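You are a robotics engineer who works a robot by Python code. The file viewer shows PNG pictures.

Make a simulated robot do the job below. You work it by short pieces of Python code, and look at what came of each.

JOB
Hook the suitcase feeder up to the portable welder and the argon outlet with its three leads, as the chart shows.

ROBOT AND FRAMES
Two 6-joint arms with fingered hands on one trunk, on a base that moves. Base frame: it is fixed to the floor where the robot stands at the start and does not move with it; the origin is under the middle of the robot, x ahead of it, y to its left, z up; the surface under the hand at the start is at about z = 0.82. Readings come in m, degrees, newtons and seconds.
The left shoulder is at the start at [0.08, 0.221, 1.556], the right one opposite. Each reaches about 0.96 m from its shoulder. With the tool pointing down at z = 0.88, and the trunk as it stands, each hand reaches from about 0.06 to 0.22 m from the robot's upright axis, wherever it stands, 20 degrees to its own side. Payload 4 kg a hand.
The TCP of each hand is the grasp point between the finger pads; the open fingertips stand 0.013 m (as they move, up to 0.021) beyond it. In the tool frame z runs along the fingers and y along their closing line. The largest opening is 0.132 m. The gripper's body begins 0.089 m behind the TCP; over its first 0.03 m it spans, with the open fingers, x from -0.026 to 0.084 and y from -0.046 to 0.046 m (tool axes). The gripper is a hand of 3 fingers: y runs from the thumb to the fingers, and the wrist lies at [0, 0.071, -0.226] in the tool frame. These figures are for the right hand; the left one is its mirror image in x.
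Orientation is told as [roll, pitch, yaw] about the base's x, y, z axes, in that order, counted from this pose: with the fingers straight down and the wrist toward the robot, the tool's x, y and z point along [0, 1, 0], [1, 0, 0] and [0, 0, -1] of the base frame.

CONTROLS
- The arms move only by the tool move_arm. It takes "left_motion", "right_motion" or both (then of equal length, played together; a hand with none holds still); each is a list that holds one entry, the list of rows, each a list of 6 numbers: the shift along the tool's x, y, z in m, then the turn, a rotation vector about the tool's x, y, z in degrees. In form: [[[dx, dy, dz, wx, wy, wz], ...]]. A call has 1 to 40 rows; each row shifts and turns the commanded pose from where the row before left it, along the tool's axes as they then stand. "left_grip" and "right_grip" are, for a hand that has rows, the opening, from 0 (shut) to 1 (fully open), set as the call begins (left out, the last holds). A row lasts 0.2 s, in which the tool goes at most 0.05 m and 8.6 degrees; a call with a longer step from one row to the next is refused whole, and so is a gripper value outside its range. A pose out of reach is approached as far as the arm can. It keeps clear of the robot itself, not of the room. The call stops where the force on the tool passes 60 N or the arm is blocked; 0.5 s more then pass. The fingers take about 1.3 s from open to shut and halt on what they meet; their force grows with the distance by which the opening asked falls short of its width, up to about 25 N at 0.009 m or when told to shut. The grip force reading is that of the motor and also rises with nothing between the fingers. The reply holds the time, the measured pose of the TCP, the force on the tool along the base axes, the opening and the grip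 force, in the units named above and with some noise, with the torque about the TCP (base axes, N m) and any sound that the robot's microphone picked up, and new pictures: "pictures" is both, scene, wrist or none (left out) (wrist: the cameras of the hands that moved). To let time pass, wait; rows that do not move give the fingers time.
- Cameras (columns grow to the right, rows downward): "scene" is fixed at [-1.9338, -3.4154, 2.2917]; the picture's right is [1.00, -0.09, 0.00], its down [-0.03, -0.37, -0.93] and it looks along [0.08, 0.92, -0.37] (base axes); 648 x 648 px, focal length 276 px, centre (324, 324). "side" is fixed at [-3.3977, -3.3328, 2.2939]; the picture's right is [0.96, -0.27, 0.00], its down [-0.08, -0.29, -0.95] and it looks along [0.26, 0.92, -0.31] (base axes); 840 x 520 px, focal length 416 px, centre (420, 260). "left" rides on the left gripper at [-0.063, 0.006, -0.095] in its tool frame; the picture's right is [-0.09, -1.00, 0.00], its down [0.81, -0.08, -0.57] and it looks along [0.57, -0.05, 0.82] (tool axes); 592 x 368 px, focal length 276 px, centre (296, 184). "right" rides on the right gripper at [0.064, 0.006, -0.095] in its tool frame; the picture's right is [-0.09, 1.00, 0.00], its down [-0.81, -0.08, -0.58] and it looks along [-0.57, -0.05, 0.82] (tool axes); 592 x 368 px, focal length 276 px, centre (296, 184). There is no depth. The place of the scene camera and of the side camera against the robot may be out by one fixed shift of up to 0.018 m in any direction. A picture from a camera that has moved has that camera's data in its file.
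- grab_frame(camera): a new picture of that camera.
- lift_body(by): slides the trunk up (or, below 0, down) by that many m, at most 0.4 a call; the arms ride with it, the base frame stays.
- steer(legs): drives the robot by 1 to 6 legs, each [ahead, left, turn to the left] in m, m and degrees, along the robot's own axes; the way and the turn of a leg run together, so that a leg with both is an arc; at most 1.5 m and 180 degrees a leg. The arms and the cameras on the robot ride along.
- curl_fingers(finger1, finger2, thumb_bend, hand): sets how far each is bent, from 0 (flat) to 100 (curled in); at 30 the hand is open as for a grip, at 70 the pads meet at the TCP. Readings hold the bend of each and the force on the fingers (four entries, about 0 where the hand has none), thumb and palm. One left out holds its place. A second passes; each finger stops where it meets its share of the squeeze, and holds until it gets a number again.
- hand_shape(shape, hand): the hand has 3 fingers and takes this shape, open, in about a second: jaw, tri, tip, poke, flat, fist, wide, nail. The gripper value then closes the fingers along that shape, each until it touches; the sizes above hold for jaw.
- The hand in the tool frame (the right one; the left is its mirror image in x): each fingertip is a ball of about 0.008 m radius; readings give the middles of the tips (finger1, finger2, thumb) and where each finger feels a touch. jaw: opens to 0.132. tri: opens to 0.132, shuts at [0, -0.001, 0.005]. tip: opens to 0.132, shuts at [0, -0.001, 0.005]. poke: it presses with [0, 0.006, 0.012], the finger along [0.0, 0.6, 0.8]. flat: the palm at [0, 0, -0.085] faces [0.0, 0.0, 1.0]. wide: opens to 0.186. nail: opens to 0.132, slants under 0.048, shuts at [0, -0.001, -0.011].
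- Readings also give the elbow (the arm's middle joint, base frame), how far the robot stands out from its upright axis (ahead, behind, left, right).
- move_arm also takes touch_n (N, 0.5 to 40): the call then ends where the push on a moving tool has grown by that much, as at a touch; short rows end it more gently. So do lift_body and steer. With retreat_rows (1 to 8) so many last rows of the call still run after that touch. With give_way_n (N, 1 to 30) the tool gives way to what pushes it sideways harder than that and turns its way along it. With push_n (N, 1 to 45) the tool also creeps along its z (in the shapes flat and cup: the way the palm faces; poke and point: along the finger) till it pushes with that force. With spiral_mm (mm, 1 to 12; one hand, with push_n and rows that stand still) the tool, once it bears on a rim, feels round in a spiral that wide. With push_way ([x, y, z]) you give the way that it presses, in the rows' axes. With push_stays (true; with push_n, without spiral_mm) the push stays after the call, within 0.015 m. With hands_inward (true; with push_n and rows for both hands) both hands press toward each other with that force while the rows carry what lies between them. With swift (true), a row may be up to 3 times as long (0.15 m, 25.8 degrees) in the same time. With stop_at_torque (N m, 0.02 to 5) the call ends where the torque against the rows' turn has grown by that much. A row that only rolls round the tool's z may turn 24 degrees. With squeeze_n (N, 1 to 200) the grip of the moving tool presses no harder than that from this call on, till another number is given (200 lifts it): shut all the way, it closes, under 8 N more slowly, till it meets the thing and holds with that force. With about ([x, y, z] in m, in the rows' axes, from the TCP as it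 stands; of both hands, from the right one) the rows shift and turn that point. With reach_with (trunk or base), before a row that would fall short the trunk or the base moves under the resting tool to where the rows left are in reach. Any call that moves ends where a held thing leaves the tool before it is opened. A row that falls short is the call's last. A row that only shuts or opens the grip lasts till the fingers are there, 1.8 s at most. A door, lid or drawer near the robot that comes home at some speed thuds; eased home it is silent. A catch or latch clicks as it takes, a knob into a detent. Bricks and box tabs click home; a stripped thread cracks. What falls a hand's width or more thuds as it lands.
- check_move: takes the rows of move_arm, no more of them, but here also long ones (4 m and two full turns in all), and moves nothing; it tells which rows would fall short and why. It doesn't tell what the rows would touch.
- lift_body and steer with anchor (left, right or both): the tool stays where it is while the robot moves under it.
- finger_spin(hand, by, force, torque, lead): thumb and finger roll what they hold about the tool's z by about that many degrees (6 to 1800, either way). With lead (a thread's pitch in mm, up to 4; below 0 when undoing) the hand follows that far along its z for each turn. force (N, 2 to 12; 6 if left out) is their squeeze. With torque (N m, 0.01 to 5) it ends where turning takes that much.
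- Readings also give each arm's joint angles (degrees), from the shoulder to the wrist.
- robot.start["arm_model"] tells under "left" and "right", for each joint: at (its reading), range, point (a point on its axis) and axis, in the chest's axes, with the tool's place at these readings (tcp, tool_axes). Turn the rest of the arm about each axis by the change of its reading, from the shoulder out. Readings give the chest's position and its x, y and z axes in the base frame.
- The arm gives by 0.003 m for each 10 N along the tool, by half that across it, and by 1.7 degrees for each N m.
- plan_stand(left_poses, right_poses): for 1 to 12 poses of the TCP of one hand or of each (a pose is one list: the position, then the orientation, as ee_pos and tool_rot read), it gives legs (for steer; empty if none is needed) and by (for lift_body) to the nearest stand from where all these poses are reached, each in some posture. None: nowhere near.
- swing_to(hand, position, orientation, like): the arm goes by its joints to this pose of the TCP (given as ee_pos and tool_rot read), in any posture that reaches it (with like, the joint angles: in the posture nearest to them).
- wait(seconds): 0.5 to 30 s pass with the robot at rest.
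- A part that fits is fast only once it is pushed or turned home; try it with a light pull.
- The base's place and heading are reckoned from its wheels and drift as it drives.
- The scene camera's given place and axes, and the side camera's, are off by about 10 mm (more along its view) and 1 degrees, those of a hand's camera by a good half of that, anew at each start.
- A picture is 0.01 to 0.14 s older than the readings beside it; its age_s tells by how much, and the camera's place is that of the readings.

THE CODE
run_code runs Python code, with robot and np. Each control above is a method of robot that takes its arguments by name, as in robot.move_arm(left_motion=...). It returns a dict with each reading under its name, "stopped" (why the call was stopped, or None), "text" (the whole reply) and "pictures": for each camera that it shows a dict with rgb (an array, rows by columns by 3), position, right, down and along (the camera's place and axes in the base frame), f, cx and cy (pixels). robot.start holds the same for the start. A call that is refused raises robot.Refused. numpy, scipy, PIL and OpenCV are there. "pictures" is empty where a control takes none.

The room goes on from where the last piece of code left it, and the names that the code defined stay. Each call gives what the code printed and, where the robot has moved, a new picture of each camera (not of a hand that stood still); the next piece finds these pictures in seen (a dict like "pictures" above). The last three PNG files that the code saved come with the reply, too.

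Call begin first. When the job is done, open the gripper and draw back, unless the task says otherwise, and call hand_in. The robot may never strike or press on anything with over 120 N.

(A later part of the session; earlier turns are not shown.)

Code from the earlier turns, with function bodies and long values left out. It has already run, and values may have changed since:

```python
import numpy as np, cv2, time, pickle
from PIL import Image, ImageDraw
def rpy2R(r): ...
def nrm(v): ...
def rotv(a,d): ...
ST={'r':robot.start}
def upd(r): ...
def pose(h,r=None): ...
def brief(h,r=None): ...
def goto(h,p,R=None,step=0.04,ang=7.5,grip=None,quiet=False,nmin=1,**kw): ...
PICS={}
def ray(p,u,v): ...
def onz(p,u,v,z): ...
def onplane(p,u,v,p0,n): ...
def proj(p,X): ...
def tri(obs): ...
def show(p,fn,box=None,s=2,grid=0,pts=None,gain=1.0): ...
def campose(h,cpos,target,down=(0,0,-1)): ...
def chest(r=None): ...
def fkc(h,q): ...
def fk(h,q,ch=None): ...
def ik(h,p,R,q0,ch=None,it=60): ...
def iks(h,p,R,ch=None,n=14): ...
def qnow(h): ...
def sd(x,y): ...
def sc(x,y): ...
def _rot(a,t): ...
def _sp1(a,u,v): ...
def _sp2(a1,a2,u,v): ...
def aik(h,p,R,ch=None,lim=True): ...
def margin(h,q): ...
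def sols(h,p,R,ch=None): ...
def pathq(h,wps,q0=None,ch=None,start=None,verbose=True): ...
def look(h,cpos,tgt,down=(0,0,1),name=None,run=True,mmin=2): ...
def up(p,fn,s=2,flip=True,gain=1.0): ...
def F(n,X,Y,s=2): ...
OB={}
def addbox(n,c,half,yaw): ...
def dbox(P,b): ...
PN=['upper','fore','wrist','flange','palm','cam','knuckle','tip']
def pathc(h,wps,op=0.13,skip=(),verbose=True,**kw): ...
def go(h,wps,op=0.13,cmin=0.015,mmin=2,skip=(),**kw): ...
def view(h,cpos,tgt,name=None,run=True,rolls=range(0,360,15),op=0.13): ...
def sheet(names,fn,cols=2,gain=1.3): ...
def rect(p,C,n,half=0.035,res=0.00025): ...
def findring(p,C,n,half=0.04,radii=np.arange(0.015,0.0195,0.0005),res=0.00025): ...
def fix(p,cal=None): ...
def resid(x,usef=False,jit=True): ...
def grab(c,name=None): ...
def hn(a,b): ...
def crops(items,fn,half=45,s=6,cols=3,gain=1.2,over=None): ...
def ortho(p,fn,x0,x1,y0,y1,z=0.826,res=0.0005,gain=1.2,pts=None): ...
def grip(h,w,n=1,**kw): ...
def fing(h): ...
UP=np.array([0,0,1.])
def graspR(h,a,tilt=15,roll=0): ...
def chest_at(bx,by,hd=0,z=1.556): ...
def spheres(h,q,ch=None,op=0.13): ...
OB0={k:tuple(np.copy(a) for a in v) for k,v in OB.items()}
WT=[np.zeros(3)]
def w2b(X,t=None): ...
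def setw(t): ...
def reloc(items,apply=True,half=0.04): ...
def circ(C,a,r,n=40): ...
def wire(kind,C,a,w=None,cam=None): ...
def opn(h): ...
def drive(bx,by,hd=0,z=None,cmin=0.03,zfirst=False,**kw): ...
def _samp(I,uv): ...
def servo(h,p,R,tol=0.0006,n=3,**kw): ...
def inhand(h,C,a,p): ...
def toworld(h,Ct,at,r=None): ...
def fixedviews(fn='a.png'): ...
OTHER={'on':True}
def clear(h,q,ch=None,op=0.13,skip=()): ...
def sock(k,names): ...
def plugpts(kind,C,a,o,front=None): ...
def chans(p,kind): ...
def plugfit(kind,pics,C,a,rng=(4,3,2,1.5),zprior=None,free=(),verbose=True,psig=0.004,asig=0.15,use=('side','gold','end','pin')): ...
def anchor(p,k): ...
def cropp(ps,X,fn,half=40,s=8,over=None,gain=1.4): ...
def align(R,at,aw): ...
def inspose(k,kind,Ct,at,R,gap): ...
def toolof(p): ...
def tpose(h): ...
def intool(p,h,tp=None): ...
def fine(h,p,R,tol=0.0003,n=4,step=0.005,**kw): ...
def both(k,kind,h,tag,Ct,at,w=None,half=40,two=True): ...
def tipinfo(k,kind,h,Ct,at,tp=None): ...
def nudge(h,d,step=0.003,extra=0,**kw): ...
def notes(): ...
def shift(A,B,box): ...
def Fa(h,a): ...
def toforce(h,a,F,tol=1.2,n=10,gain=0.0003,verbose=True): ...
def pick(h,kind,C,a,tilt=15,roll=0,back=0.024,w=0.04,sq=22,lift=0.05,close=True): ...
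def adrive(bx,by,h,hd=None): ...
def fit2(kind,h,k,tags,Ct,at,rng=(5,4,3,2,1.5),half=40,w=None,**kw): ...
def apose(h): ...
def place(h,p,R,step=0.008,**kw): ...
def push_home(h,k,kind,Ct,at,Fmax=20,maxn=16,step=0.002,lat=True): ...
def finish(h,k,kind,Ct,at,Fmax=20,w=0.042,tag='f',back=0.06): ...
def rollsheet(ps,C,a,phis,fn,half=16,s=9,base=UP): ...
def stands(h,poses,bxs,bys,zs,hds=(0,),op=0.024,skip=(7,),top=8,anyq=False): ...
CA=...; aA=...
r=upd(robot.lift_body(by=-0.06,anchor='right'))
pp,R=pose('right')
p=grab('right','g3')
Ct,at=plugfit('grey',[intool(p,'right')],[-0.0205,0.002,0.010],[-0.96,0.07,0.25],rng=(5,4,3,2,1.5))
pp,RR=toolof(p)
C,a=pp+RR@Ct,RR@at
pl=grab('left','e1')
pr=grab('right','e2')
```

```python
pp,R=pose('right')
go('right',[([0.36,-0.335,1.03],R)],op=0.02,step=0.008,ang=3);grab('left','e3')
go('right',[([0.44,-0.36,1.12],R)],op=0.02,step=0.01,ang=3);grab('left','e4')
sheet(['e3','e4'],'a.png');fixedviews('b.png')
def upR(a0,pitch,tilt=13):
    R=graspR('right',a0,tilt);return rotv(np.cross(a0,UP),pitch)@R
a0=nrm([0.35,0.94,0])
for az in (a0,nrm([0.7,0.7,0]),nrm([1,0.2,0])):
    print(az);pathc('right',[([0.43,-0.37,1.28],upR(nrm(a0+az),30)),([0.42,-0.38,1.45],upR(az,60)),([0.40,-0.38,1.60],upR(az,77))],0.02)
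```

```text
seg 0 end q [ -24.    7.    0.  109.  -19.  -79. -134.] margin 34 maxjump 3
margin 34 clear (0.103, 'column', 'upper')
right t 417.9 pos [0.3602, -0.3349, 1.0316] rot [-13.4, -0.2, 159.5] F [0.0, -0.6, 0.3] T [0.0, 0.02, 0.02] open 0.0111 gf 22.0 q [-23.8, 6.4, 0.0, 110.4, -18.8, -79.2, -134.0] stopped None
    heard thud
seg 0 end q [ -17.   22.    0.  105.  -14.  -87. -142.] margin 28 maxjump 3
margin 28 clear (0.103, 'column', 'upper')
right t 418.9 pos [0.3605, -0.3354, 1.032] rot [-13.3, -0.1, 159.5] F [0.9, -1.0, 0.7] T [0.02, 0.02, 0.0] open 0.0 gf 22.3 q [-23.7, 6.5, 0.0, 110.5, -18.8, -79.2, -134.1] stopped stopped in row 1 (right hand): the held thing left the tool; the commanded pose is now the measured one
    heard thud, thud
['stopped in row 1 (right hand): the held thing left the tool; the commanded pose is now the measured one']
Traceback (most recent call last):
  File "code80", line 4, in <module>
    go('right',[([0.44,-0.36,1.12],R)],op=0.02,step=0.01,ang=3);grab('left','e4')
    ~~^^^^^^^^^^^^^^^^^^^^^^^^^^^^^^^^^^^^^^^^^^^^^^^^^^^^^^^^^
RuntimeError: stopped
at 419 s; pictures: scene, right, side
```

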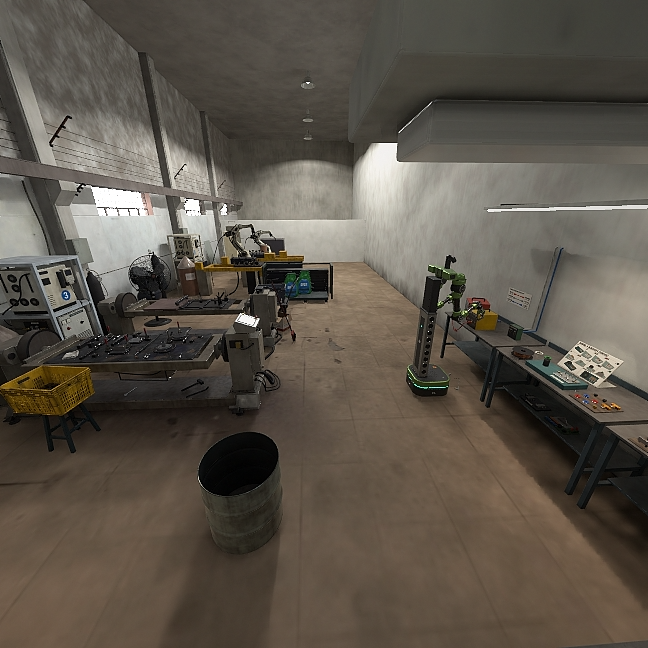

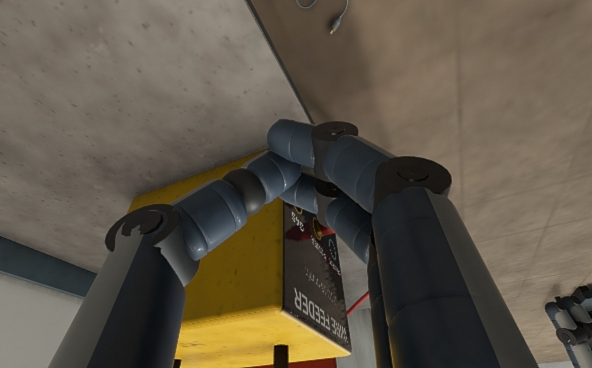

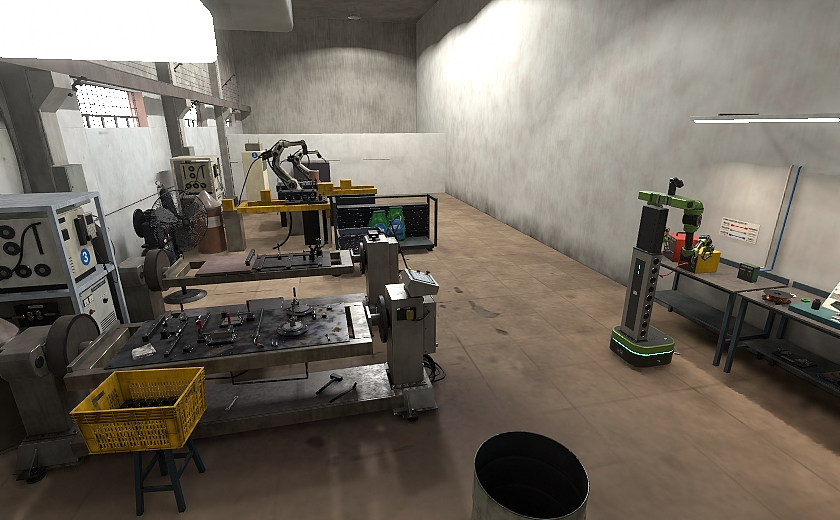

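```python
show(PICS['e3'],'b.png',None,1.5)
grip('right',0.132)
addbox('floor',[0,0,-0.5],[5,5,0.5],0);OB0['floor']=OB['floor']
go('right',[([0.27,-0.36,1.0],graspR('right',[0.6,0.8,0],0))])
p=view('right',[0.20,-0.40,1.02],[0.30,-0.38,0.0],'fl1')
ortho(p,'a.png',0.0,0.65,-0.75,-0.05,z=0.008,res=0.0007,gain=1.6)
```

```text
seg 0 end q [ -33.    0.    0.  113.  -37.  -96. -120.] margin 19 maxjump 4
margin 19 clear (0.103, 'column', 'upper')
right t 421.3 pos [0.2706, -0.3632, 1.002] rot [-0.3, 0.3, 143.2] F [-0.7, -0.8, 0.3] T [0.04, -0.04, 0.0] open 0.1312 gf 0.1 q [-33.3, -0.2, 0.0, 114.3, -37.4, -95.8, -120.2] stopped None
view roll 285 margin 20 clear 0.103 [ 0.2106 -0.3997  0.9058] [ 32.864    2.1756 169.3502]
seg 0 end q [ -45.   -3.    0.   95.  -52.  -89. -136.] margin 20 maxjump 2
margin 20 clear (0.103, 'column', 'upper')
right t 423.0 pos [0.2104, -0.3968, 0.9036] rot [32.8, 1.9, 169.2] F [-0.1, 0.3, 0.0] T [0.0, -0.02, -0.03] open 0.1312 gf 0.1 q [-46.0, -3.2, 0.0, 94.5, -51.5, -89.5, -135.7] stopped None
at 423 s; pictures: scene, right, side, b.png, a.png
```

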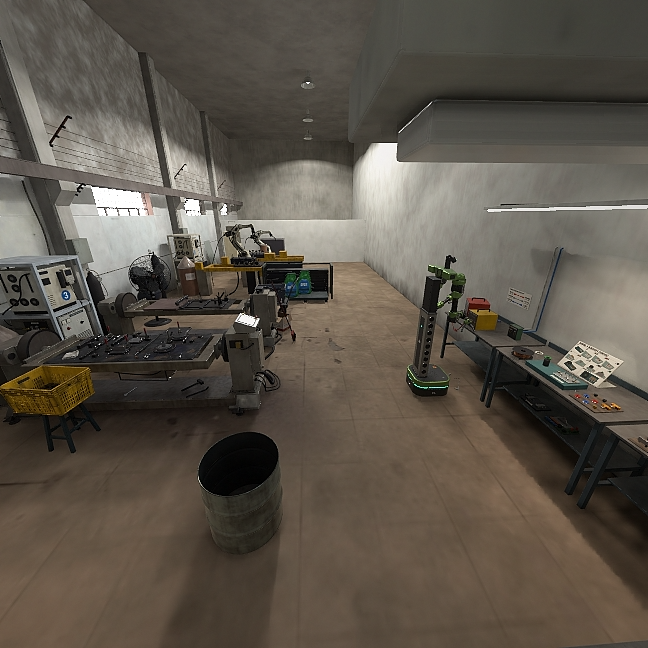

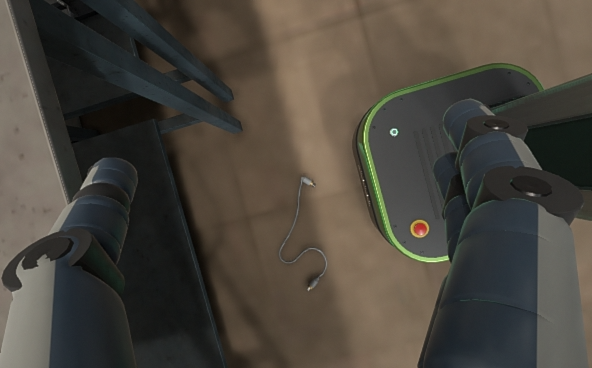

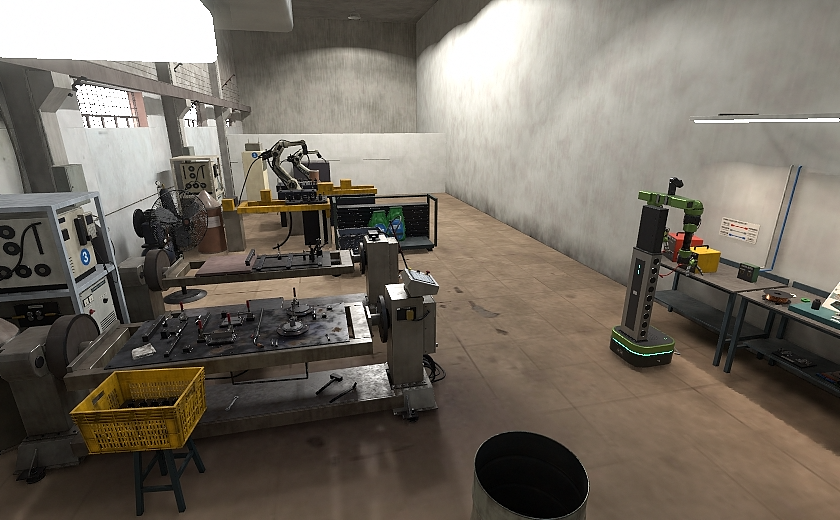

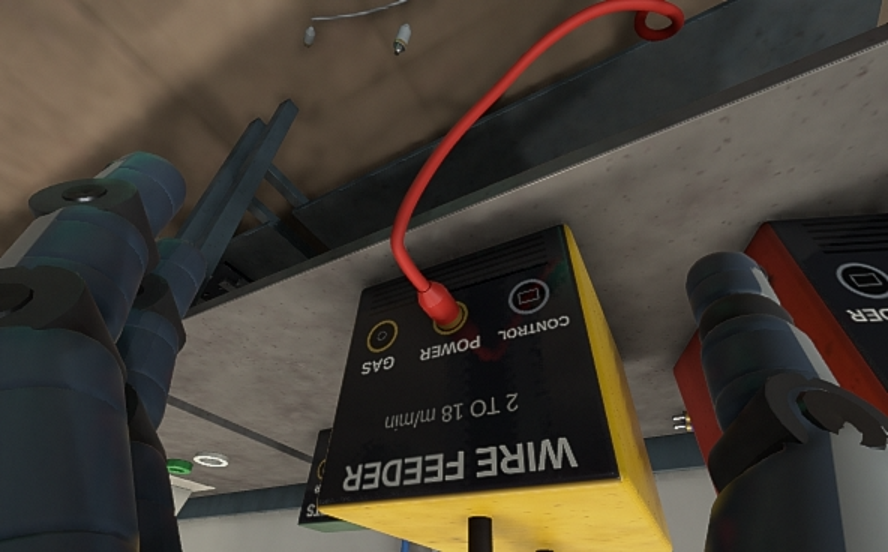

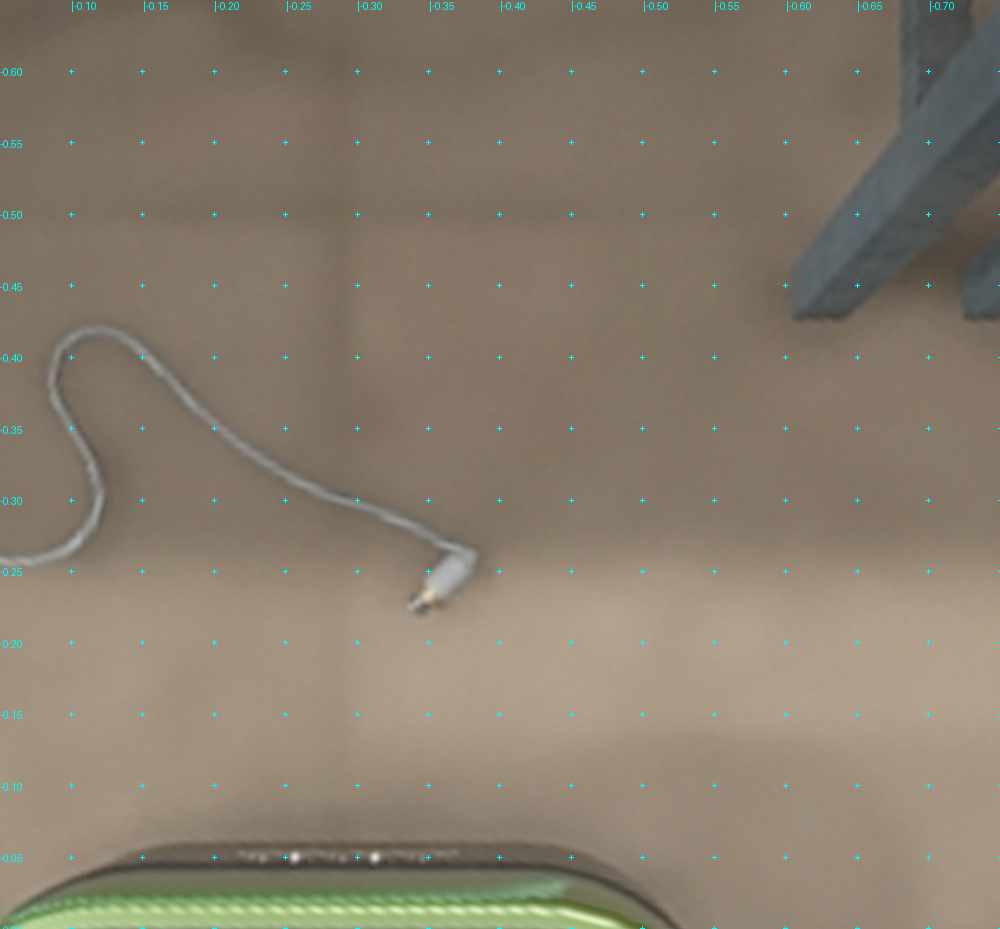

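```python
p=PICS['fl1'];print('P2',onz(p,309,288,0.011),onz(p,318,278,0.011),'P1',onz(p,314,185,0.011),onz(p,302,178,0.011))
def clear(h,q,ch=None,op=0.13,skip=()):
    S=spheres(h,q,ch,op);S=S[~np.isin(S[:,4],skip)];best=(9,'','')
    cp,cR=ch or chest()
    B=dict(OB);B['column']=(cp+cR@np.array([-0.12,0,-0.7]),np.array([0.085,0.095,0.7]),cR)
    cb=cp+cR@np.array([-0.03,0,0]);cb[2]=0.13;B['base']=(cb,np.array([0.265,0.27,0.14]),cR)
    for n,b in B.items():
        d=dbox(S[:,:3],b)-S[:,3];i=d.argmin()
        if d[i]<best[0]: best=(round(float(d[i]),3),n,PN[int(S[i,4])])
    if OTHER['on']:
        o='left' if h=='right' else 'right';T=spheres(o,qnow(o),ch,opn(o))
        D=np.linalg.norm(S[:,None,:3]-T[None,:,:3],axis=2)-S[:,None,3]-T[None,:,3]-0.01
        i,j=np.unravel_index(D.argmin(),D.shape)
        if D[i,j]<best[0]: best=(round(float(D[i,j]),3),'other '+PN[int(T[j,4])],PN[int(S[i,4])])
    return best
OB0['redloop']=(np.array([0.335,0.08,0.70]),np.array([0.035,0.2,0.12]),np.eye(3))
OB0['shelf']=(np.array([0.78,-0.09,0.3]),np.array([0.24,0.6,0.08]),np.eye(3));setw(WT[0])
go('left',[([0.10,0.28,1.05],rpy2R([0,0,-60])),([-0.09,0.35,1.05],rpy2R([0,0,-25]))])
go('right',[([0.26,-0.42,1.0],graspR('right',[0.6,0.8,0],5))])
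a2=nrm([0.55,0.83,0]);c2=np.array([0.275,-0.02,0.016]);R=graspR('right',a2,10)
OTHER['on']=False
stands('right',[(c2,R),(c2+[-0.05,-0.05,0.2],R)],[-0.35,-0.28,-0.2],[-0.1,0.05,0.2],[0.78,0.85],op=0.04)
OTHER['on']=True
```

```text
P2 [0.3449 0.0222 0.011 ] [ 0.3025 -0.0065  0.011 ] P1 [ 0.2261 -0.3433  0.011 ] [ 0.2615 -0.3794  0.011 ]
seg 0 end q [  53.    4.    0.  117.  -37. -101. -127.] margin 14 maxjump 2
seg 1 end q [  81.    8.    0.  112.  -40. -104. -121.] margin 11 maxjump 3
margin 11 clear (0.059, 'column', 'upper')
left t 425.8 pos [0.1011, 0.2811, 1.0507] rot [0.0, 0.2, -59.9] F [-0.4, -0.4, -0.6] T [0.03, 0.03, 0.02] open 0.1316 gf 0.1 q [52.8, 3.7, 0.0, 118.6, -37.4, -101.5, -127.1] stopped None
left t 427.7 pos [-0.0881, 0.3501, 1.0487] rot [-0.2, -0.1, -24.8] F [0.5, 0.0, 0.2] T [0.02, 0.05, 0.02] open 0.1316 gf 0.1 q [80.8, 8.1, 0.0, 112.8, -39.6, -104.3, -121.3] stopped None
seg 0 end q [ -24.   -8.    0.  122.  -32.  -88. -124.] margin 25 maxjump 3
margin 25 clear (0.1, 'column', 'upper')
right t 429.8 pos [0.2599, -0.4192, 0.999] rot [-5.0, -0.1, 143.2] F [0.3, -0.7, 0.3] T [0.02, 0.01, -0.03] open 0.1312 gf 0.1 q [-24.0, -8.3, 0.0, 121.9, -31.7, -87.9, -123.9] stopped None
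(35, (-0.28, 0.05, 0.78, 0), (0.04, 'floor', 'knuckle'), [[-22, 16, 0, 47, -45, -40, -91], [-17, -3, 0, 105, -26, -70, -124]])
(31, (-0.2, -0.1, 0.78, 0), (0.033, 'base', 'fore'), [[-44, 19, 0, 41, -49, -53, -71], [-44, -2, 0, 104, -37, -84, -101]])
(29, (-0.2, 0.05, 0.85, 0), (0.04, 'floor', 'knuckle'), [[-26, 13, 0, 36, -61, -34, -69], [-22, -15, 0, 104, -31, -61, -113]])
(23, (-0.28, 0.2, 0.78, 0), (0.04, 'floor', 'knuckle'), [[-1, 10, 0, 55, -31, -30, -120], [7, -5, 0, 107, -11, -62, -149]])
(17, (-0.35, 0.2, 0.78, 0), (0.04, 'floor', 'knuckle'), [[-1, 27, 0, 28, -43, -22, -107], [6, 5, 0, 95, -12, -61, -147]])
(15, (-0.2, 0.2, 0.85, 0), (0.033, 'base', 'fore'), [[-1, 5, 0, 47, -50, -20, -99], [10, -17, 0, 106, -11, -49, -148]])
(4, (-0.2, 0.05, 0.78, 0), (0.002, 'base', 'fore'), [[-26, 2, 0, 65, -43, -46, -91], [-22, -15, 0, 116, -29, -72, -119]])
at 430 s; pictures: scene, right, left, side
```

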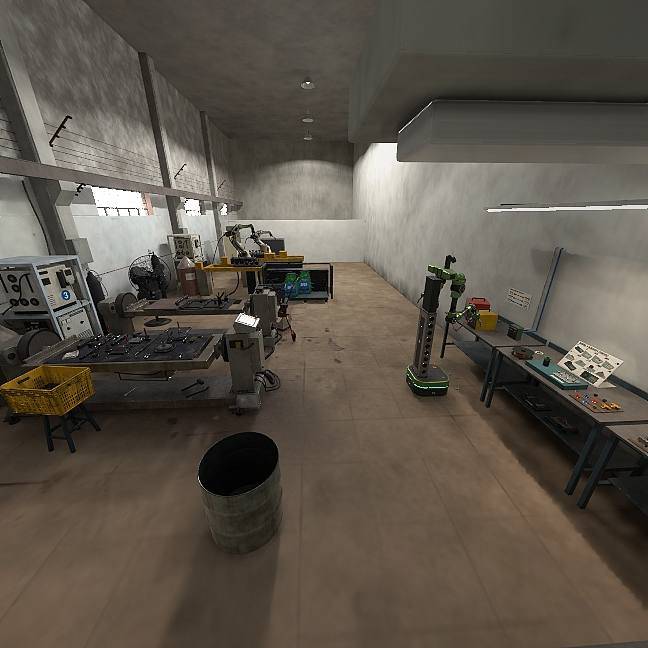

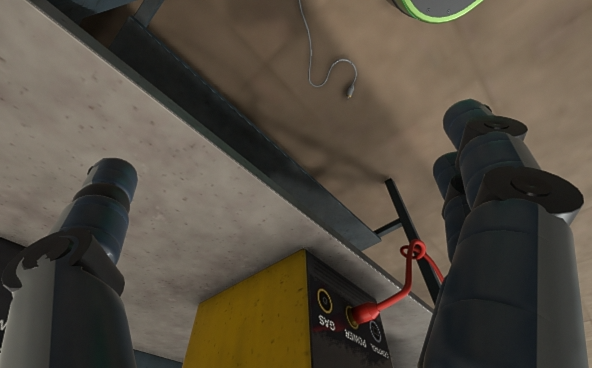

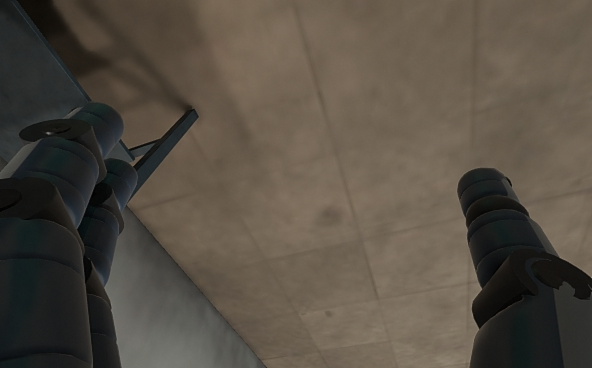

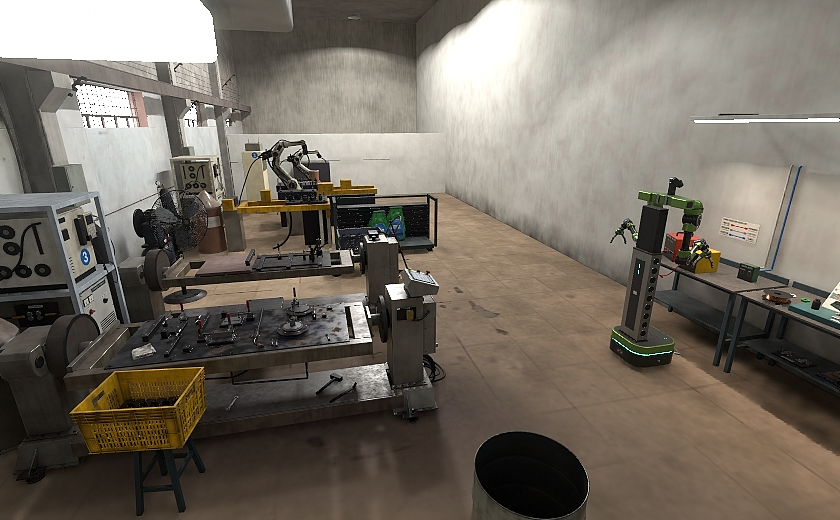

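```python
drive(-0.32,-0.3);drive(-0.32,0.10)
drive(-0.32,0.10,0,1.14);drive(-0.32,0.10,0,0.785)
drive(-0.23,0.10);brief('right');brief('left')
a2=nrm([0.83,0.56,0]);c2=np.array([0.325,0.008,0.011])
grip('right',0.07)
go('right',[(c2-a2*0.04+[0,0,0.13],graspR('right',a2,0))],op=0.07)
p=grab('right','fl2');ortho(p,'a.png',0.25,0.41,-0.08,0.08,z=0.011,res=0.0002,gain=1.7)
```

```text
drive clear (9,)
base [-0.3212, -0.3004, -0.3] None
drive clear (9,)
base [-0.3315, 0.1002, 0.3] None
drive clear (9,)
base [-0.3195, 0.1018, 0.8] None
lift None [-0.3157, 0.0997, 1.1397]
drive clear (0.074, 'base', 'upper', 'right')
lift None [-0.3167, 0.1006, 0.7867]
drive clear (0.075, 'base', 'upper', 'right')
base [-0.2252, 0.0937, 0.7] None
right t 446.4 pos [0.2066, -0.0166, 0.285] rot [-4.9, -0.1, 144.2] F [-0.3, -0.2, -0.3] T [0.02, -0.01, -0.02] open 0.1312 gf 0.1 q [-24.2, -8.3, 0.0, 121.6, -31.8, -87.8, -123.7] stopped None
left t 446.4 pos [-0.1549, 0.7486, 0.3351] rot [-0.2, -0.2, -23.9] F [-1.0, 0.2, -0.9] T [-0.04, 0.01, 0.05] open 0.1316 gf 0.1 q [80.9, 8.1, 0.0, 112.5, -39.5, -104.2, -121.3] stopped None
seg 0 end q [-22.   9.   0.  78. -40. -81. -97.] margin 28 maxjump 7
margin 28 clear (0.073, 'base', 'upper')
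right t 450.6 pos [0.2916, -0.0115, 0.1386] rot [0.3, 0.0, 124.0] F [-0.1, -0.2, -1.1] T [0.0, -0.02, 0.0] open 0.0699 gf 0.1 q [-22.4, 8.5, 0.0, 78.6, -39.7, -80.9, -96.7] stopped None
at 451 s; pictures: scene, right, left, side, a.png
```

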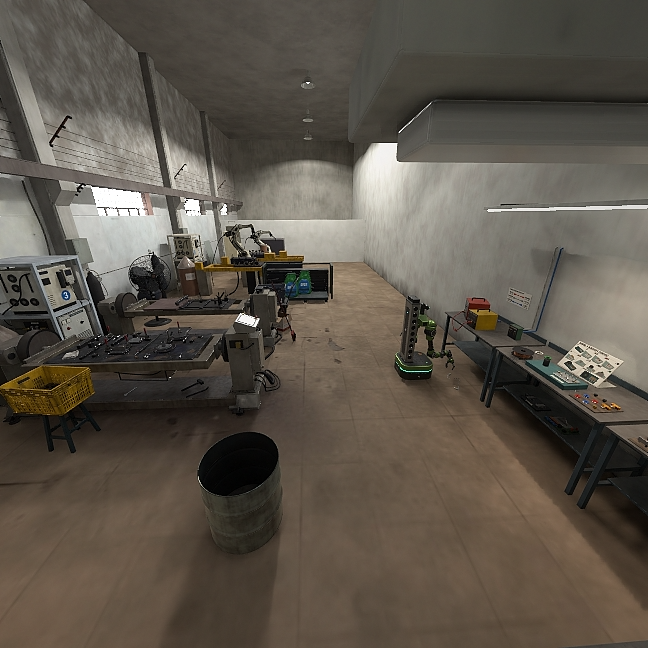

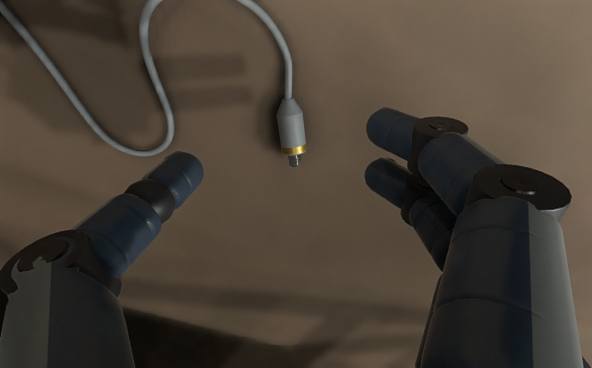

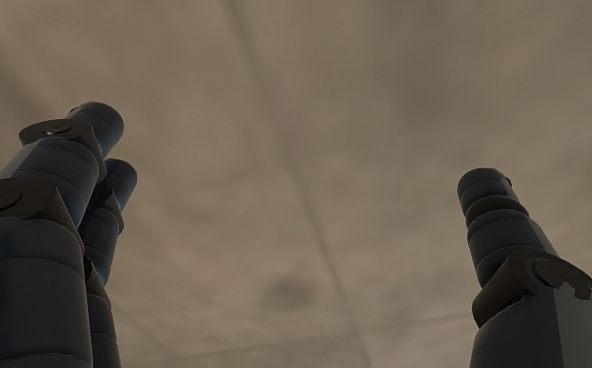

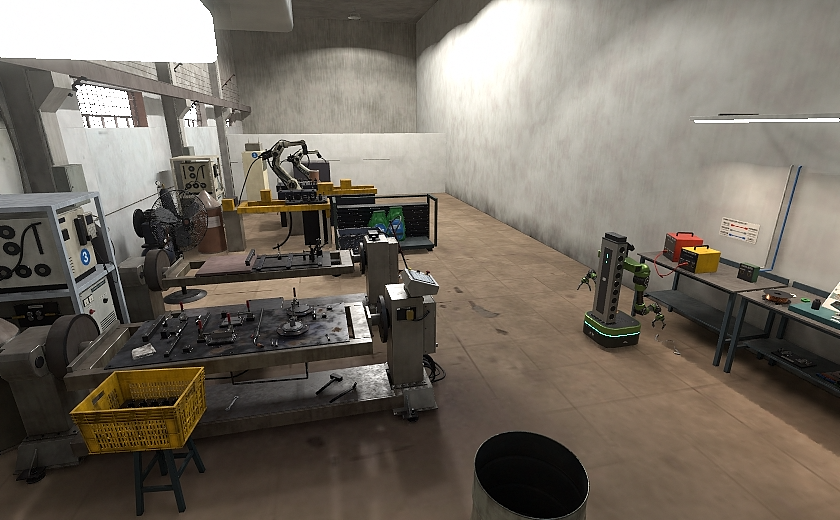

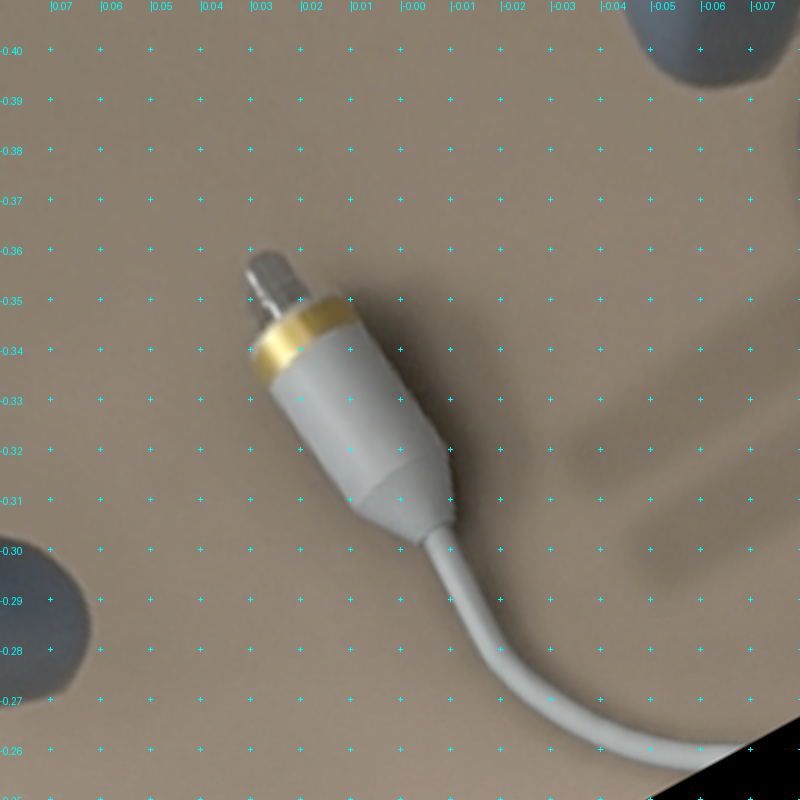

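```python
TZ=0.0
C,a=plugfit('grey',[PICS['fl2']],[0.342,0.0185,0.011],nrm([0.84,0.54,0]),zprior=0.0108,rng=(4,3,2,1.5))
go('right',[(C-a*0.035+[0,0,0.06],graspR('right',a,0))],op=0.07);grab('right','fl3')
C,a=plugfit('grey',[PICS['fl2'],PICS['fl3']],C,nrm([a[0],a[1],0]),rng=(4,3,2,1.5),asig=0.03)
rollsheet([PICS['fl3']],C,a,[None,-25,-12,0,15],'a.png',half=18,s=8)
pick('right','grey',C,a,tilt=3,back=0.020,w=0.038,sq=15,lift=0.02)
```

```text
grey C [0.338  0.017  0.0189] a [0.8191 0.5714 0.0499] n [52] med px 0.17 sd mm [0.84 0.49 1.63] deg [0.6 2. ] {}
seg 0 end q [-22.  13.   0.  61. -42. -69. -87.] margin 38 maxjump 6
margin 38 clear (0.064, 'floor', 'tip')
right t 451.6 pos [0.3091, -0.0039, 0.0775] rot [-3.0, 0.1, 124.8] F [-1.1, 0.8, 0.8] T [0.04, -0.01, 0.01] open 0.0699 gf 0.0 q [-22.1, 12.4, 0.0, 62.9, -41.8, -68.8, -87.4] stopped None
grey C [0.3434 0.0207 0.0086] a [0.8107 0.5688 0.1387] n [53, 46] med px 0.20 sd mm [0.43 0.28 0.59] deg [0.4 1.5] {}
seg 0 end q [-23.  21.   0.  45. -45. -62. -80.] margin 43 maxjump 18
seg 1 end q [-23.  27.   0.  27. -50. -55. -71.] margin 25 maxjump 18
margin 25 clear (0.042, 'floor', 'knuckle')
right t 458.0 pos [0.3281, 0.0101, 0.0162] rot [-2.9, 0.3, 124.8] F [0.0, 0.9, 1.3] T [0.0, 0.05, 0.0] open 0.037 gf 0.1 q [-22.9, 26.3, 0.0, 29.2, -49.6, -55.3, -70.8] stopped stopped in row 13 (right hand): the force on the tool changed by as much as was asked; the commanded pose now lies on the row's line, as far along as the tool got
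right jaw open 0.037 bend [59.0, 59.0, 59.0] tips [[0.0121, 0.0272, 0.0055], [-0.0119, 0.0267, 0.0054], [0.0001, -0.0282, 0.0045]] ff [1.3, 0.0, 0.1, 0.0, 0.0, 0.0] gf 0.1
    right_touch [[0.0161, 0.0272, 0.0149], None, None]
tip heights [np.float64(0.01), np.float64(0.0113), np.float64(0.0118)]
right jaw open 0.0199 bend [63.0, 64.0, 65.0] tips [[0.0118, 0.02, 0.0055], [-0.0124, 0.0182, 0.0046], [0.0006, -0.017, 0.0039]] ff [2.7, 1.2, 0.0, 0.0, 2.2, 0.0] gf 15.0
    right_touch [[0.0143, 0.0173, 0.0107], [-0.0111, 0.0112, 0.0027], [-0.0009, -0.01, 0.0025]]
right t 460.7 pos [0.3208, 0.0048, 0.0355] rot [-3.0, 0.4, 124.9] F [1.4, 0.2, -0.3] T [-0.01, -0.03, -0.01] open 0.0187 gf 14.8 q [-22.8, 19.7, 0.0, 44.1, -45.8, -60.9, -78.1] stopped None
right jaw open 0.0187 bend [64.0, 65.0, 65.0] tips [[0.0119, 0.0192, 0.0053], [-0.012, 0.0172, 0.0045], [-0.0001, -0.0155, 0.003]] ff [6.5, 6.7, 0.1, 0.0, 13.5, 0.0] gf 14.8
    right_touch [[0.0119, 0.0132, 0.0042], [-0.0107, 0.0123, 0.0031], [0.0008, -0.0088, 0.003]]
at 461 s; pictures: scene, right, side, a.png
```

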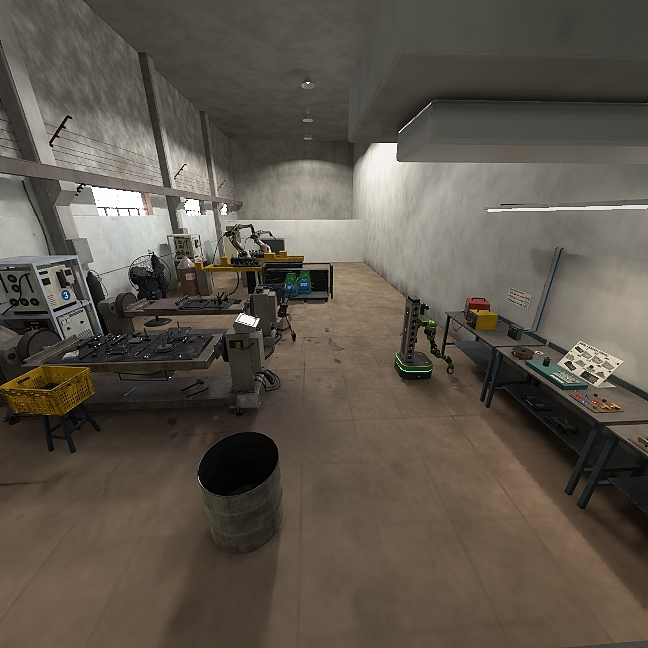

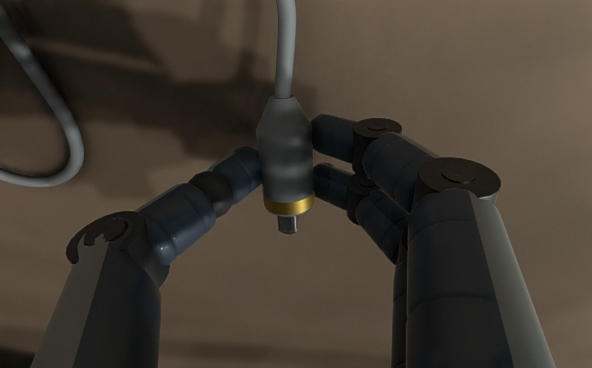

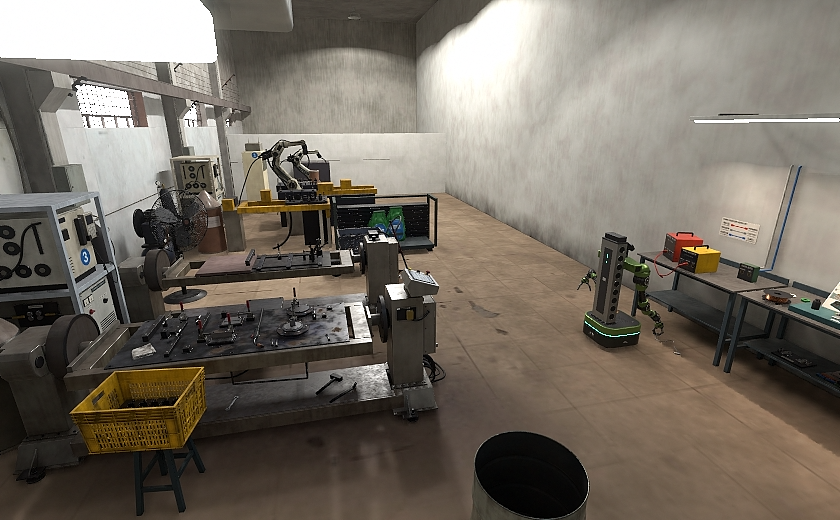

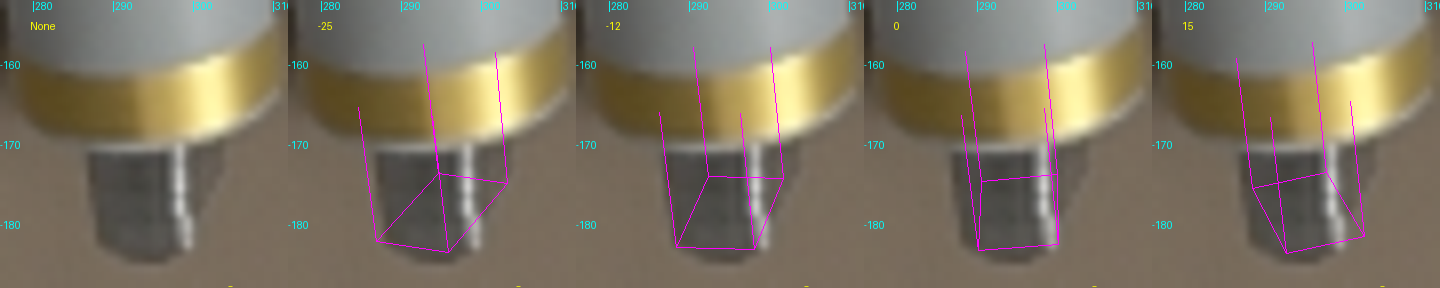

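```python
def turn_down(h,a,deg,kind='grey'):
    pp,RR=pose(h);piv=pp+RR@np.array([0,0.002,0.003]);a=nrm([a[0],a[1],0]);Q=rotv(a,deg)
    piv2=piv.copy();piv2[2]=TZ+0.034
    go(h,[(piv2+Q@(pp-piv),Q@RR)],op=0.02,cmin=0.002,step=0.01,ang=5,skip=(7,))
    r=nudge(h,[0,0,-0.022],step=0.002,touch_n=2.0);brief(h);fing(h)
    nudge(h,[0,0,0.004]);grip(h,0.031);fing(h);notes()
    nudge(h,[0,0,0.002]);pp,RR=pose(h)
    goto(h,pp-RR[:,2]*0.03+[0,0,0.01],step=0.006,quiet=True)
    grip(h,0.06)
    go(h,[(piv*[1,1,0]-a*0.02+[0,0,TZ+0.075],graspR(h,a,0))],op=0.06,cmin=0.002)
turn_down('right',a,38)
p=grab('right','fl4');show(p,'a.png',(216,60,376,220),5,grid=10,gain=1.6)
```

```text
seg 0 out of reach at 8 / 9
Traceback (most recent call last):
  File "code85", line 12, in <module>
    turn_down('right',a,38)
    ~~~~~~~~~^^^^^^^^^^^^^^
  File "code85", line 5, in turn_down
    go(h,[(piv2+Q@(pp-piv),Q@RR)],op=0.02,cmin=0.002,step=0.01,ang=5,skip=(7,))
    ~~^^^^^^^^^^^^^^^^^^^^^^^^^^^^^^^^^^^^^^^^^^^^^^^^^^^^^^^^^^^^^^^^^^^^^^^^^
RuntimeError: path refused -999 -9
at 461 s; pictures: none, as the robot has not moved
```

```python
a=nrm([a[0],a[1],0]);pp,RR=pose('right');OTHER['on']=False
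stands('right',[(pp*[1,1,0]+[0,0,0.025],rotv(a,38)@RR),(pp*[1,1,0]+[0,0,0.016],graspR('right',a,10)),(pp*[1,1,0]+[-0.02,0,0.08],graspR('right',a,0))],[-0.22,-0.17,-0.12],[-0.1,0,0.1],[0.76,0.785,0.82],op=0.04)
OTHER['on']=True
```

```text
(22, (-0.17, 0, 0.76, 0), (0.011, 'floor', 'knuckle'), [[-19, 23, 0, 41, -2, -61, -104], [-38, 14, 0, 54, -45, -67, -66], [-39, 13, 0, 67, -40, -85, -81]])
(22, (-0.17, 0, 0.785, 0), (0.011, 'floor', 'knuckle'), [[-19, 30, 0, 24, -2, -51, -103], [-38, 17, 0, 44, -47, -63, -61], [-39, 14, 0, 60, -40, -81, -77]])
(22, (-0.17, 0.1, 0.785, 0), (0.011, 'floor', 'knuckle'), [[-6, 22, 0, 38, -1, -57, -116], [-25, 6, 0, 58, -46, -58, -73], [-28, 5, 0, 73, -41, -76, -88]])
(22, (-0.12, -0.1, 0.76, 0), (0.011, 'floor', 'knuckle'), [[-32, 22, 0, 42, -3, -62, -90], [-51, 21, 0, 42, -43, -73, -53], [-52, 20, 0, 57, -38, -90, -69]])
(22, (-0.12, -0.1, 0.785, 0), (0.011, 'floor', 'knuckle'), [[-32, 29, 0, 26, -3, -53, -89], [-51, 28, 0, 26, -46, -66, -46], [-52, 22, 0, 49, -38, -86, -65]])
(22, (-0.12, 0, 0.82, 0), (0.011, 'floor', 'knuckle'), [[-21, 23, 0, 27, -2, -48, -101], [-42, 14, 0, 40, -48, -61, -53], [-43, 10, 0, 60, -40, -80, -71]])
(21, (-0.22, 0.1, 0.76, 0), (0.011, 'floor', 'knuckle'), [[-6, 33, 0, 23, -1, -53, -116], [-22, 12, 0, 55, -45, -58, -77], [-24, 11, 0, 69, -41, -76, -92]])
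(16, (-0.12, 0, 0.785, 0), (0.008, 'base', 'fore'), [[-21, 16, 0, 48, -2, -61, -101], [-42, 9, 0, 55, -45, -68, -60], [-43, 8, 0, 70, -40, -85, -76]])
at 461 s; pictures: none, as the robot has not moved
```

```python
adrive(-0.165,0.075,'right')
turn_down('right',a,38)
p=grab('right','fl4');show(p,'a.png',(216,60,376,220),5,grid=10,gain=1.6)
```

```text
base [-0.1703, 0.08, 0.8] None
right t 462.7 pos [0.3192, 0.0048, 0.0339] rot [-2.8, 0.4, 124.8] F [-0.4, 0.8, -0.4] T [0.03, 0.0, 0.01] open 0.0187 gf 15.3 q [-28.6, 10.1, 0.0, 57.9, -43.9, -67.6, -77.1] stopped None
seg 0 end q [  -8.   20.    0.   43.   -1.  -60. -113.] margin 41 maxjump 5
margin 41 clear (0.023, 'floor', 'knuckle')
right t 464.8 pos [0.3211, 0.0059, 0.0364] rot [-3.1, -37.6, 125.0] F [0.4, -0.4, -0.4] T [0.02, -0.04, 0.0] open 0.0193 gf 14.8 q [-8.5, 19.0, 0.0, 44.7, -1.2, -60.5, -113.3] stopped None
right t 467.3 pos [0.321, 0.0032, 0.0211] rot [-3.0, -37.6, 125.0] F [-0.6, -0.8, 0.0] T [0.0, 0.0, 0.0] open 0.02 gf 15.2 q [-8.4, 21.7, 0.0, 37.5, -1.4, -55.9, -113.2] stopped stopped in row 10 (right hand): the force on the tool changed by as much as was asked; the commanded pose now lies on the row's line, as far along as the tool got
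right jaw open 0.02 bend [64.0, 65.0, 65.0] tips [[0.0115, 0.0177, 0.0054], [-0.0114, 0.0179, 0.005], [0.0002, -0.0147, 0.0036]] ff [6.5, 6.9, 0.0, 0.0, 13.7, 0.0] gf 15.2
    right_touch [[0.0118, 0.0133, 0.0034], [-0.0117, 0.0109, 0.0032], [-0.0001, -0.0088, 0.0032]]
right jaw open 0.0302 bend [61.0, 61.0, 61.0] tips [[0.012, 0.0233, 0.0058], [-0.012, 0.0224, 0.0052], [-0.0001, -0.0221, 0.0033]] ff [0.1, 0.0, 0.0, 0.0, 2.3, 0.0] gf 0.0
    right_touch [None, None, [0.0058, -0.0228, 0.0133]]
seg 0 end q [-28.   6.   0.  71. -41. -76. -86.] margin 39 maxjump 5
margin 39 clear (0.03, 'floor', 'tip')
right t 475.0 pos [0.3047, -0.0047, 0.0729] rot [0.1, -0.2, 125.1] F [0.8, 0.1, 0.1] T [0.01, -0.01, -0.01] open 0.0602 gf 0.1 q [-28.3, 5.8, 0.0, 70.8, -41.1, -75.8, -85.9] stopped None
at 475 s; pictures: scene, right, left, side, a.png
```

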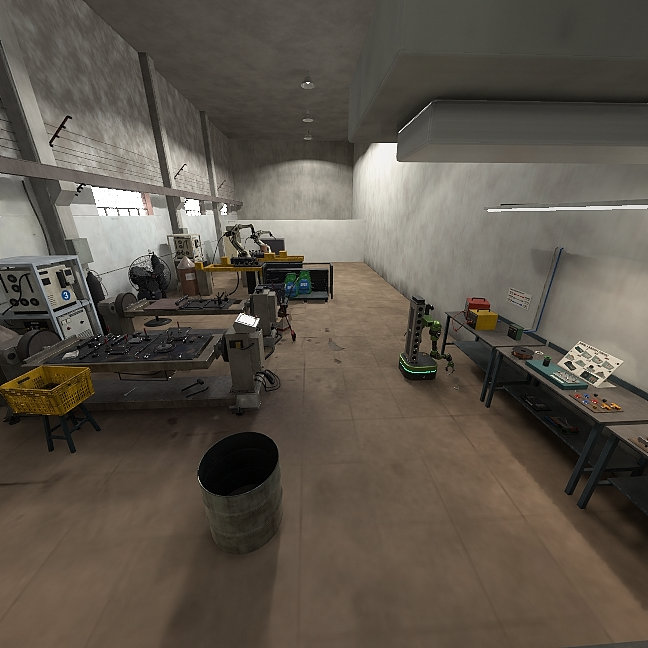

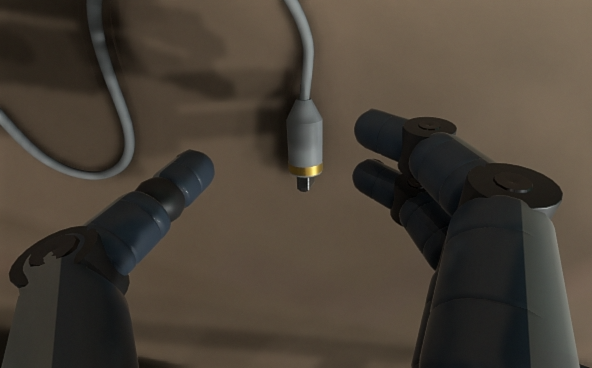

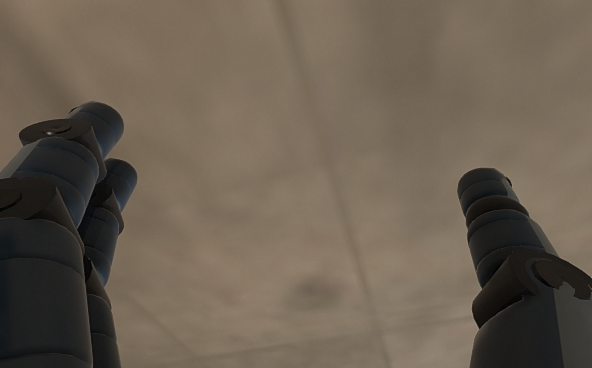

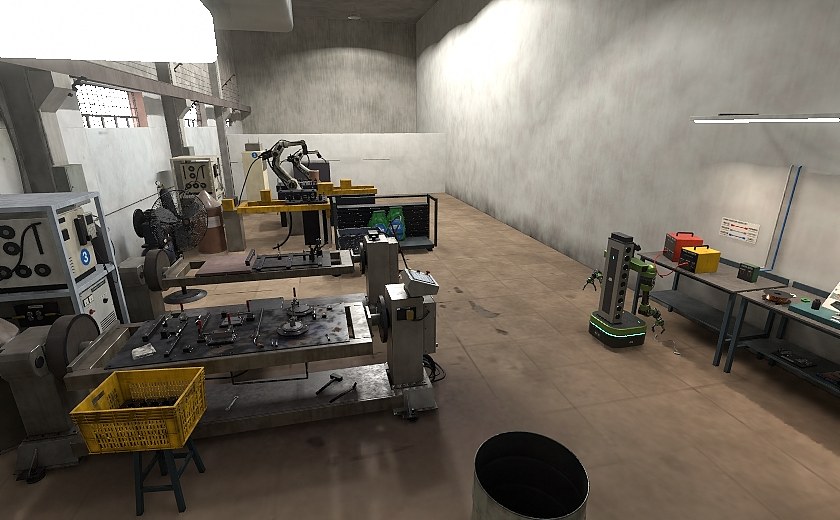

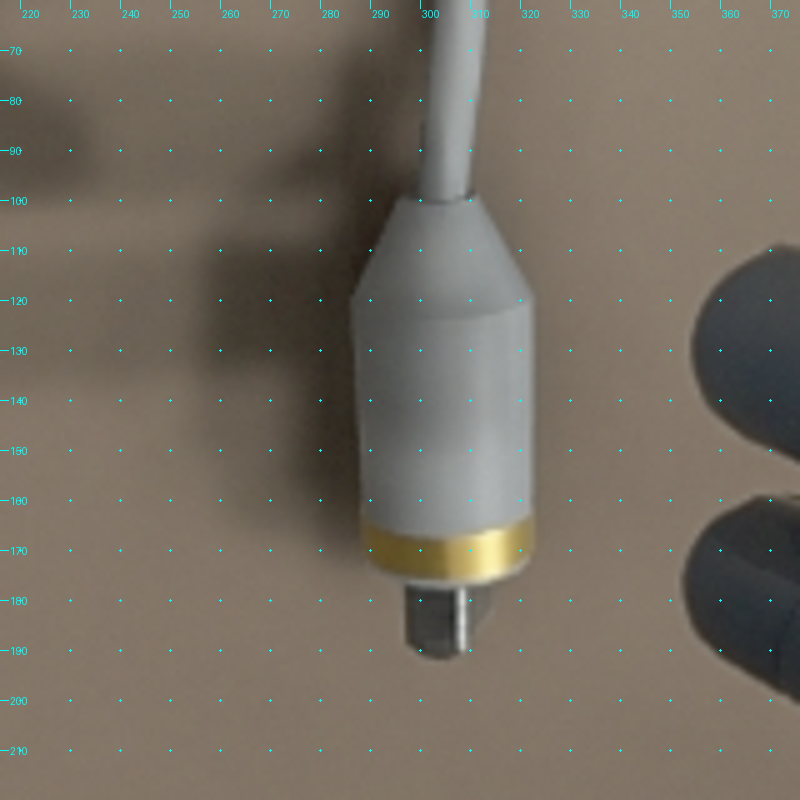

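```python
fixedviews('a.png')
p=grab('right','g0');show(p,'b.png')
p=grab('side');Image.fromarray(p['rgb']).save('c.png')
brief('right');brief('left');print(ST['r']['text'][:3000])
```

```text
Traceback (most recent call last):
  File "code91", line 3, in <module>
    p=grab('side');Image.fromarray(p['rgb']).save('c.png')
  File "code23", line 7, in grab
    p=dict(r['pictures'][c]); p['cam']=c; p=fix(p); p['state']={k:v for k,v in ST['r'].items() if k not in('pictures','text')}
                                            ~~~^^^
KeyError: 'side'
at 475 s; pictures: a.png, b.png
```

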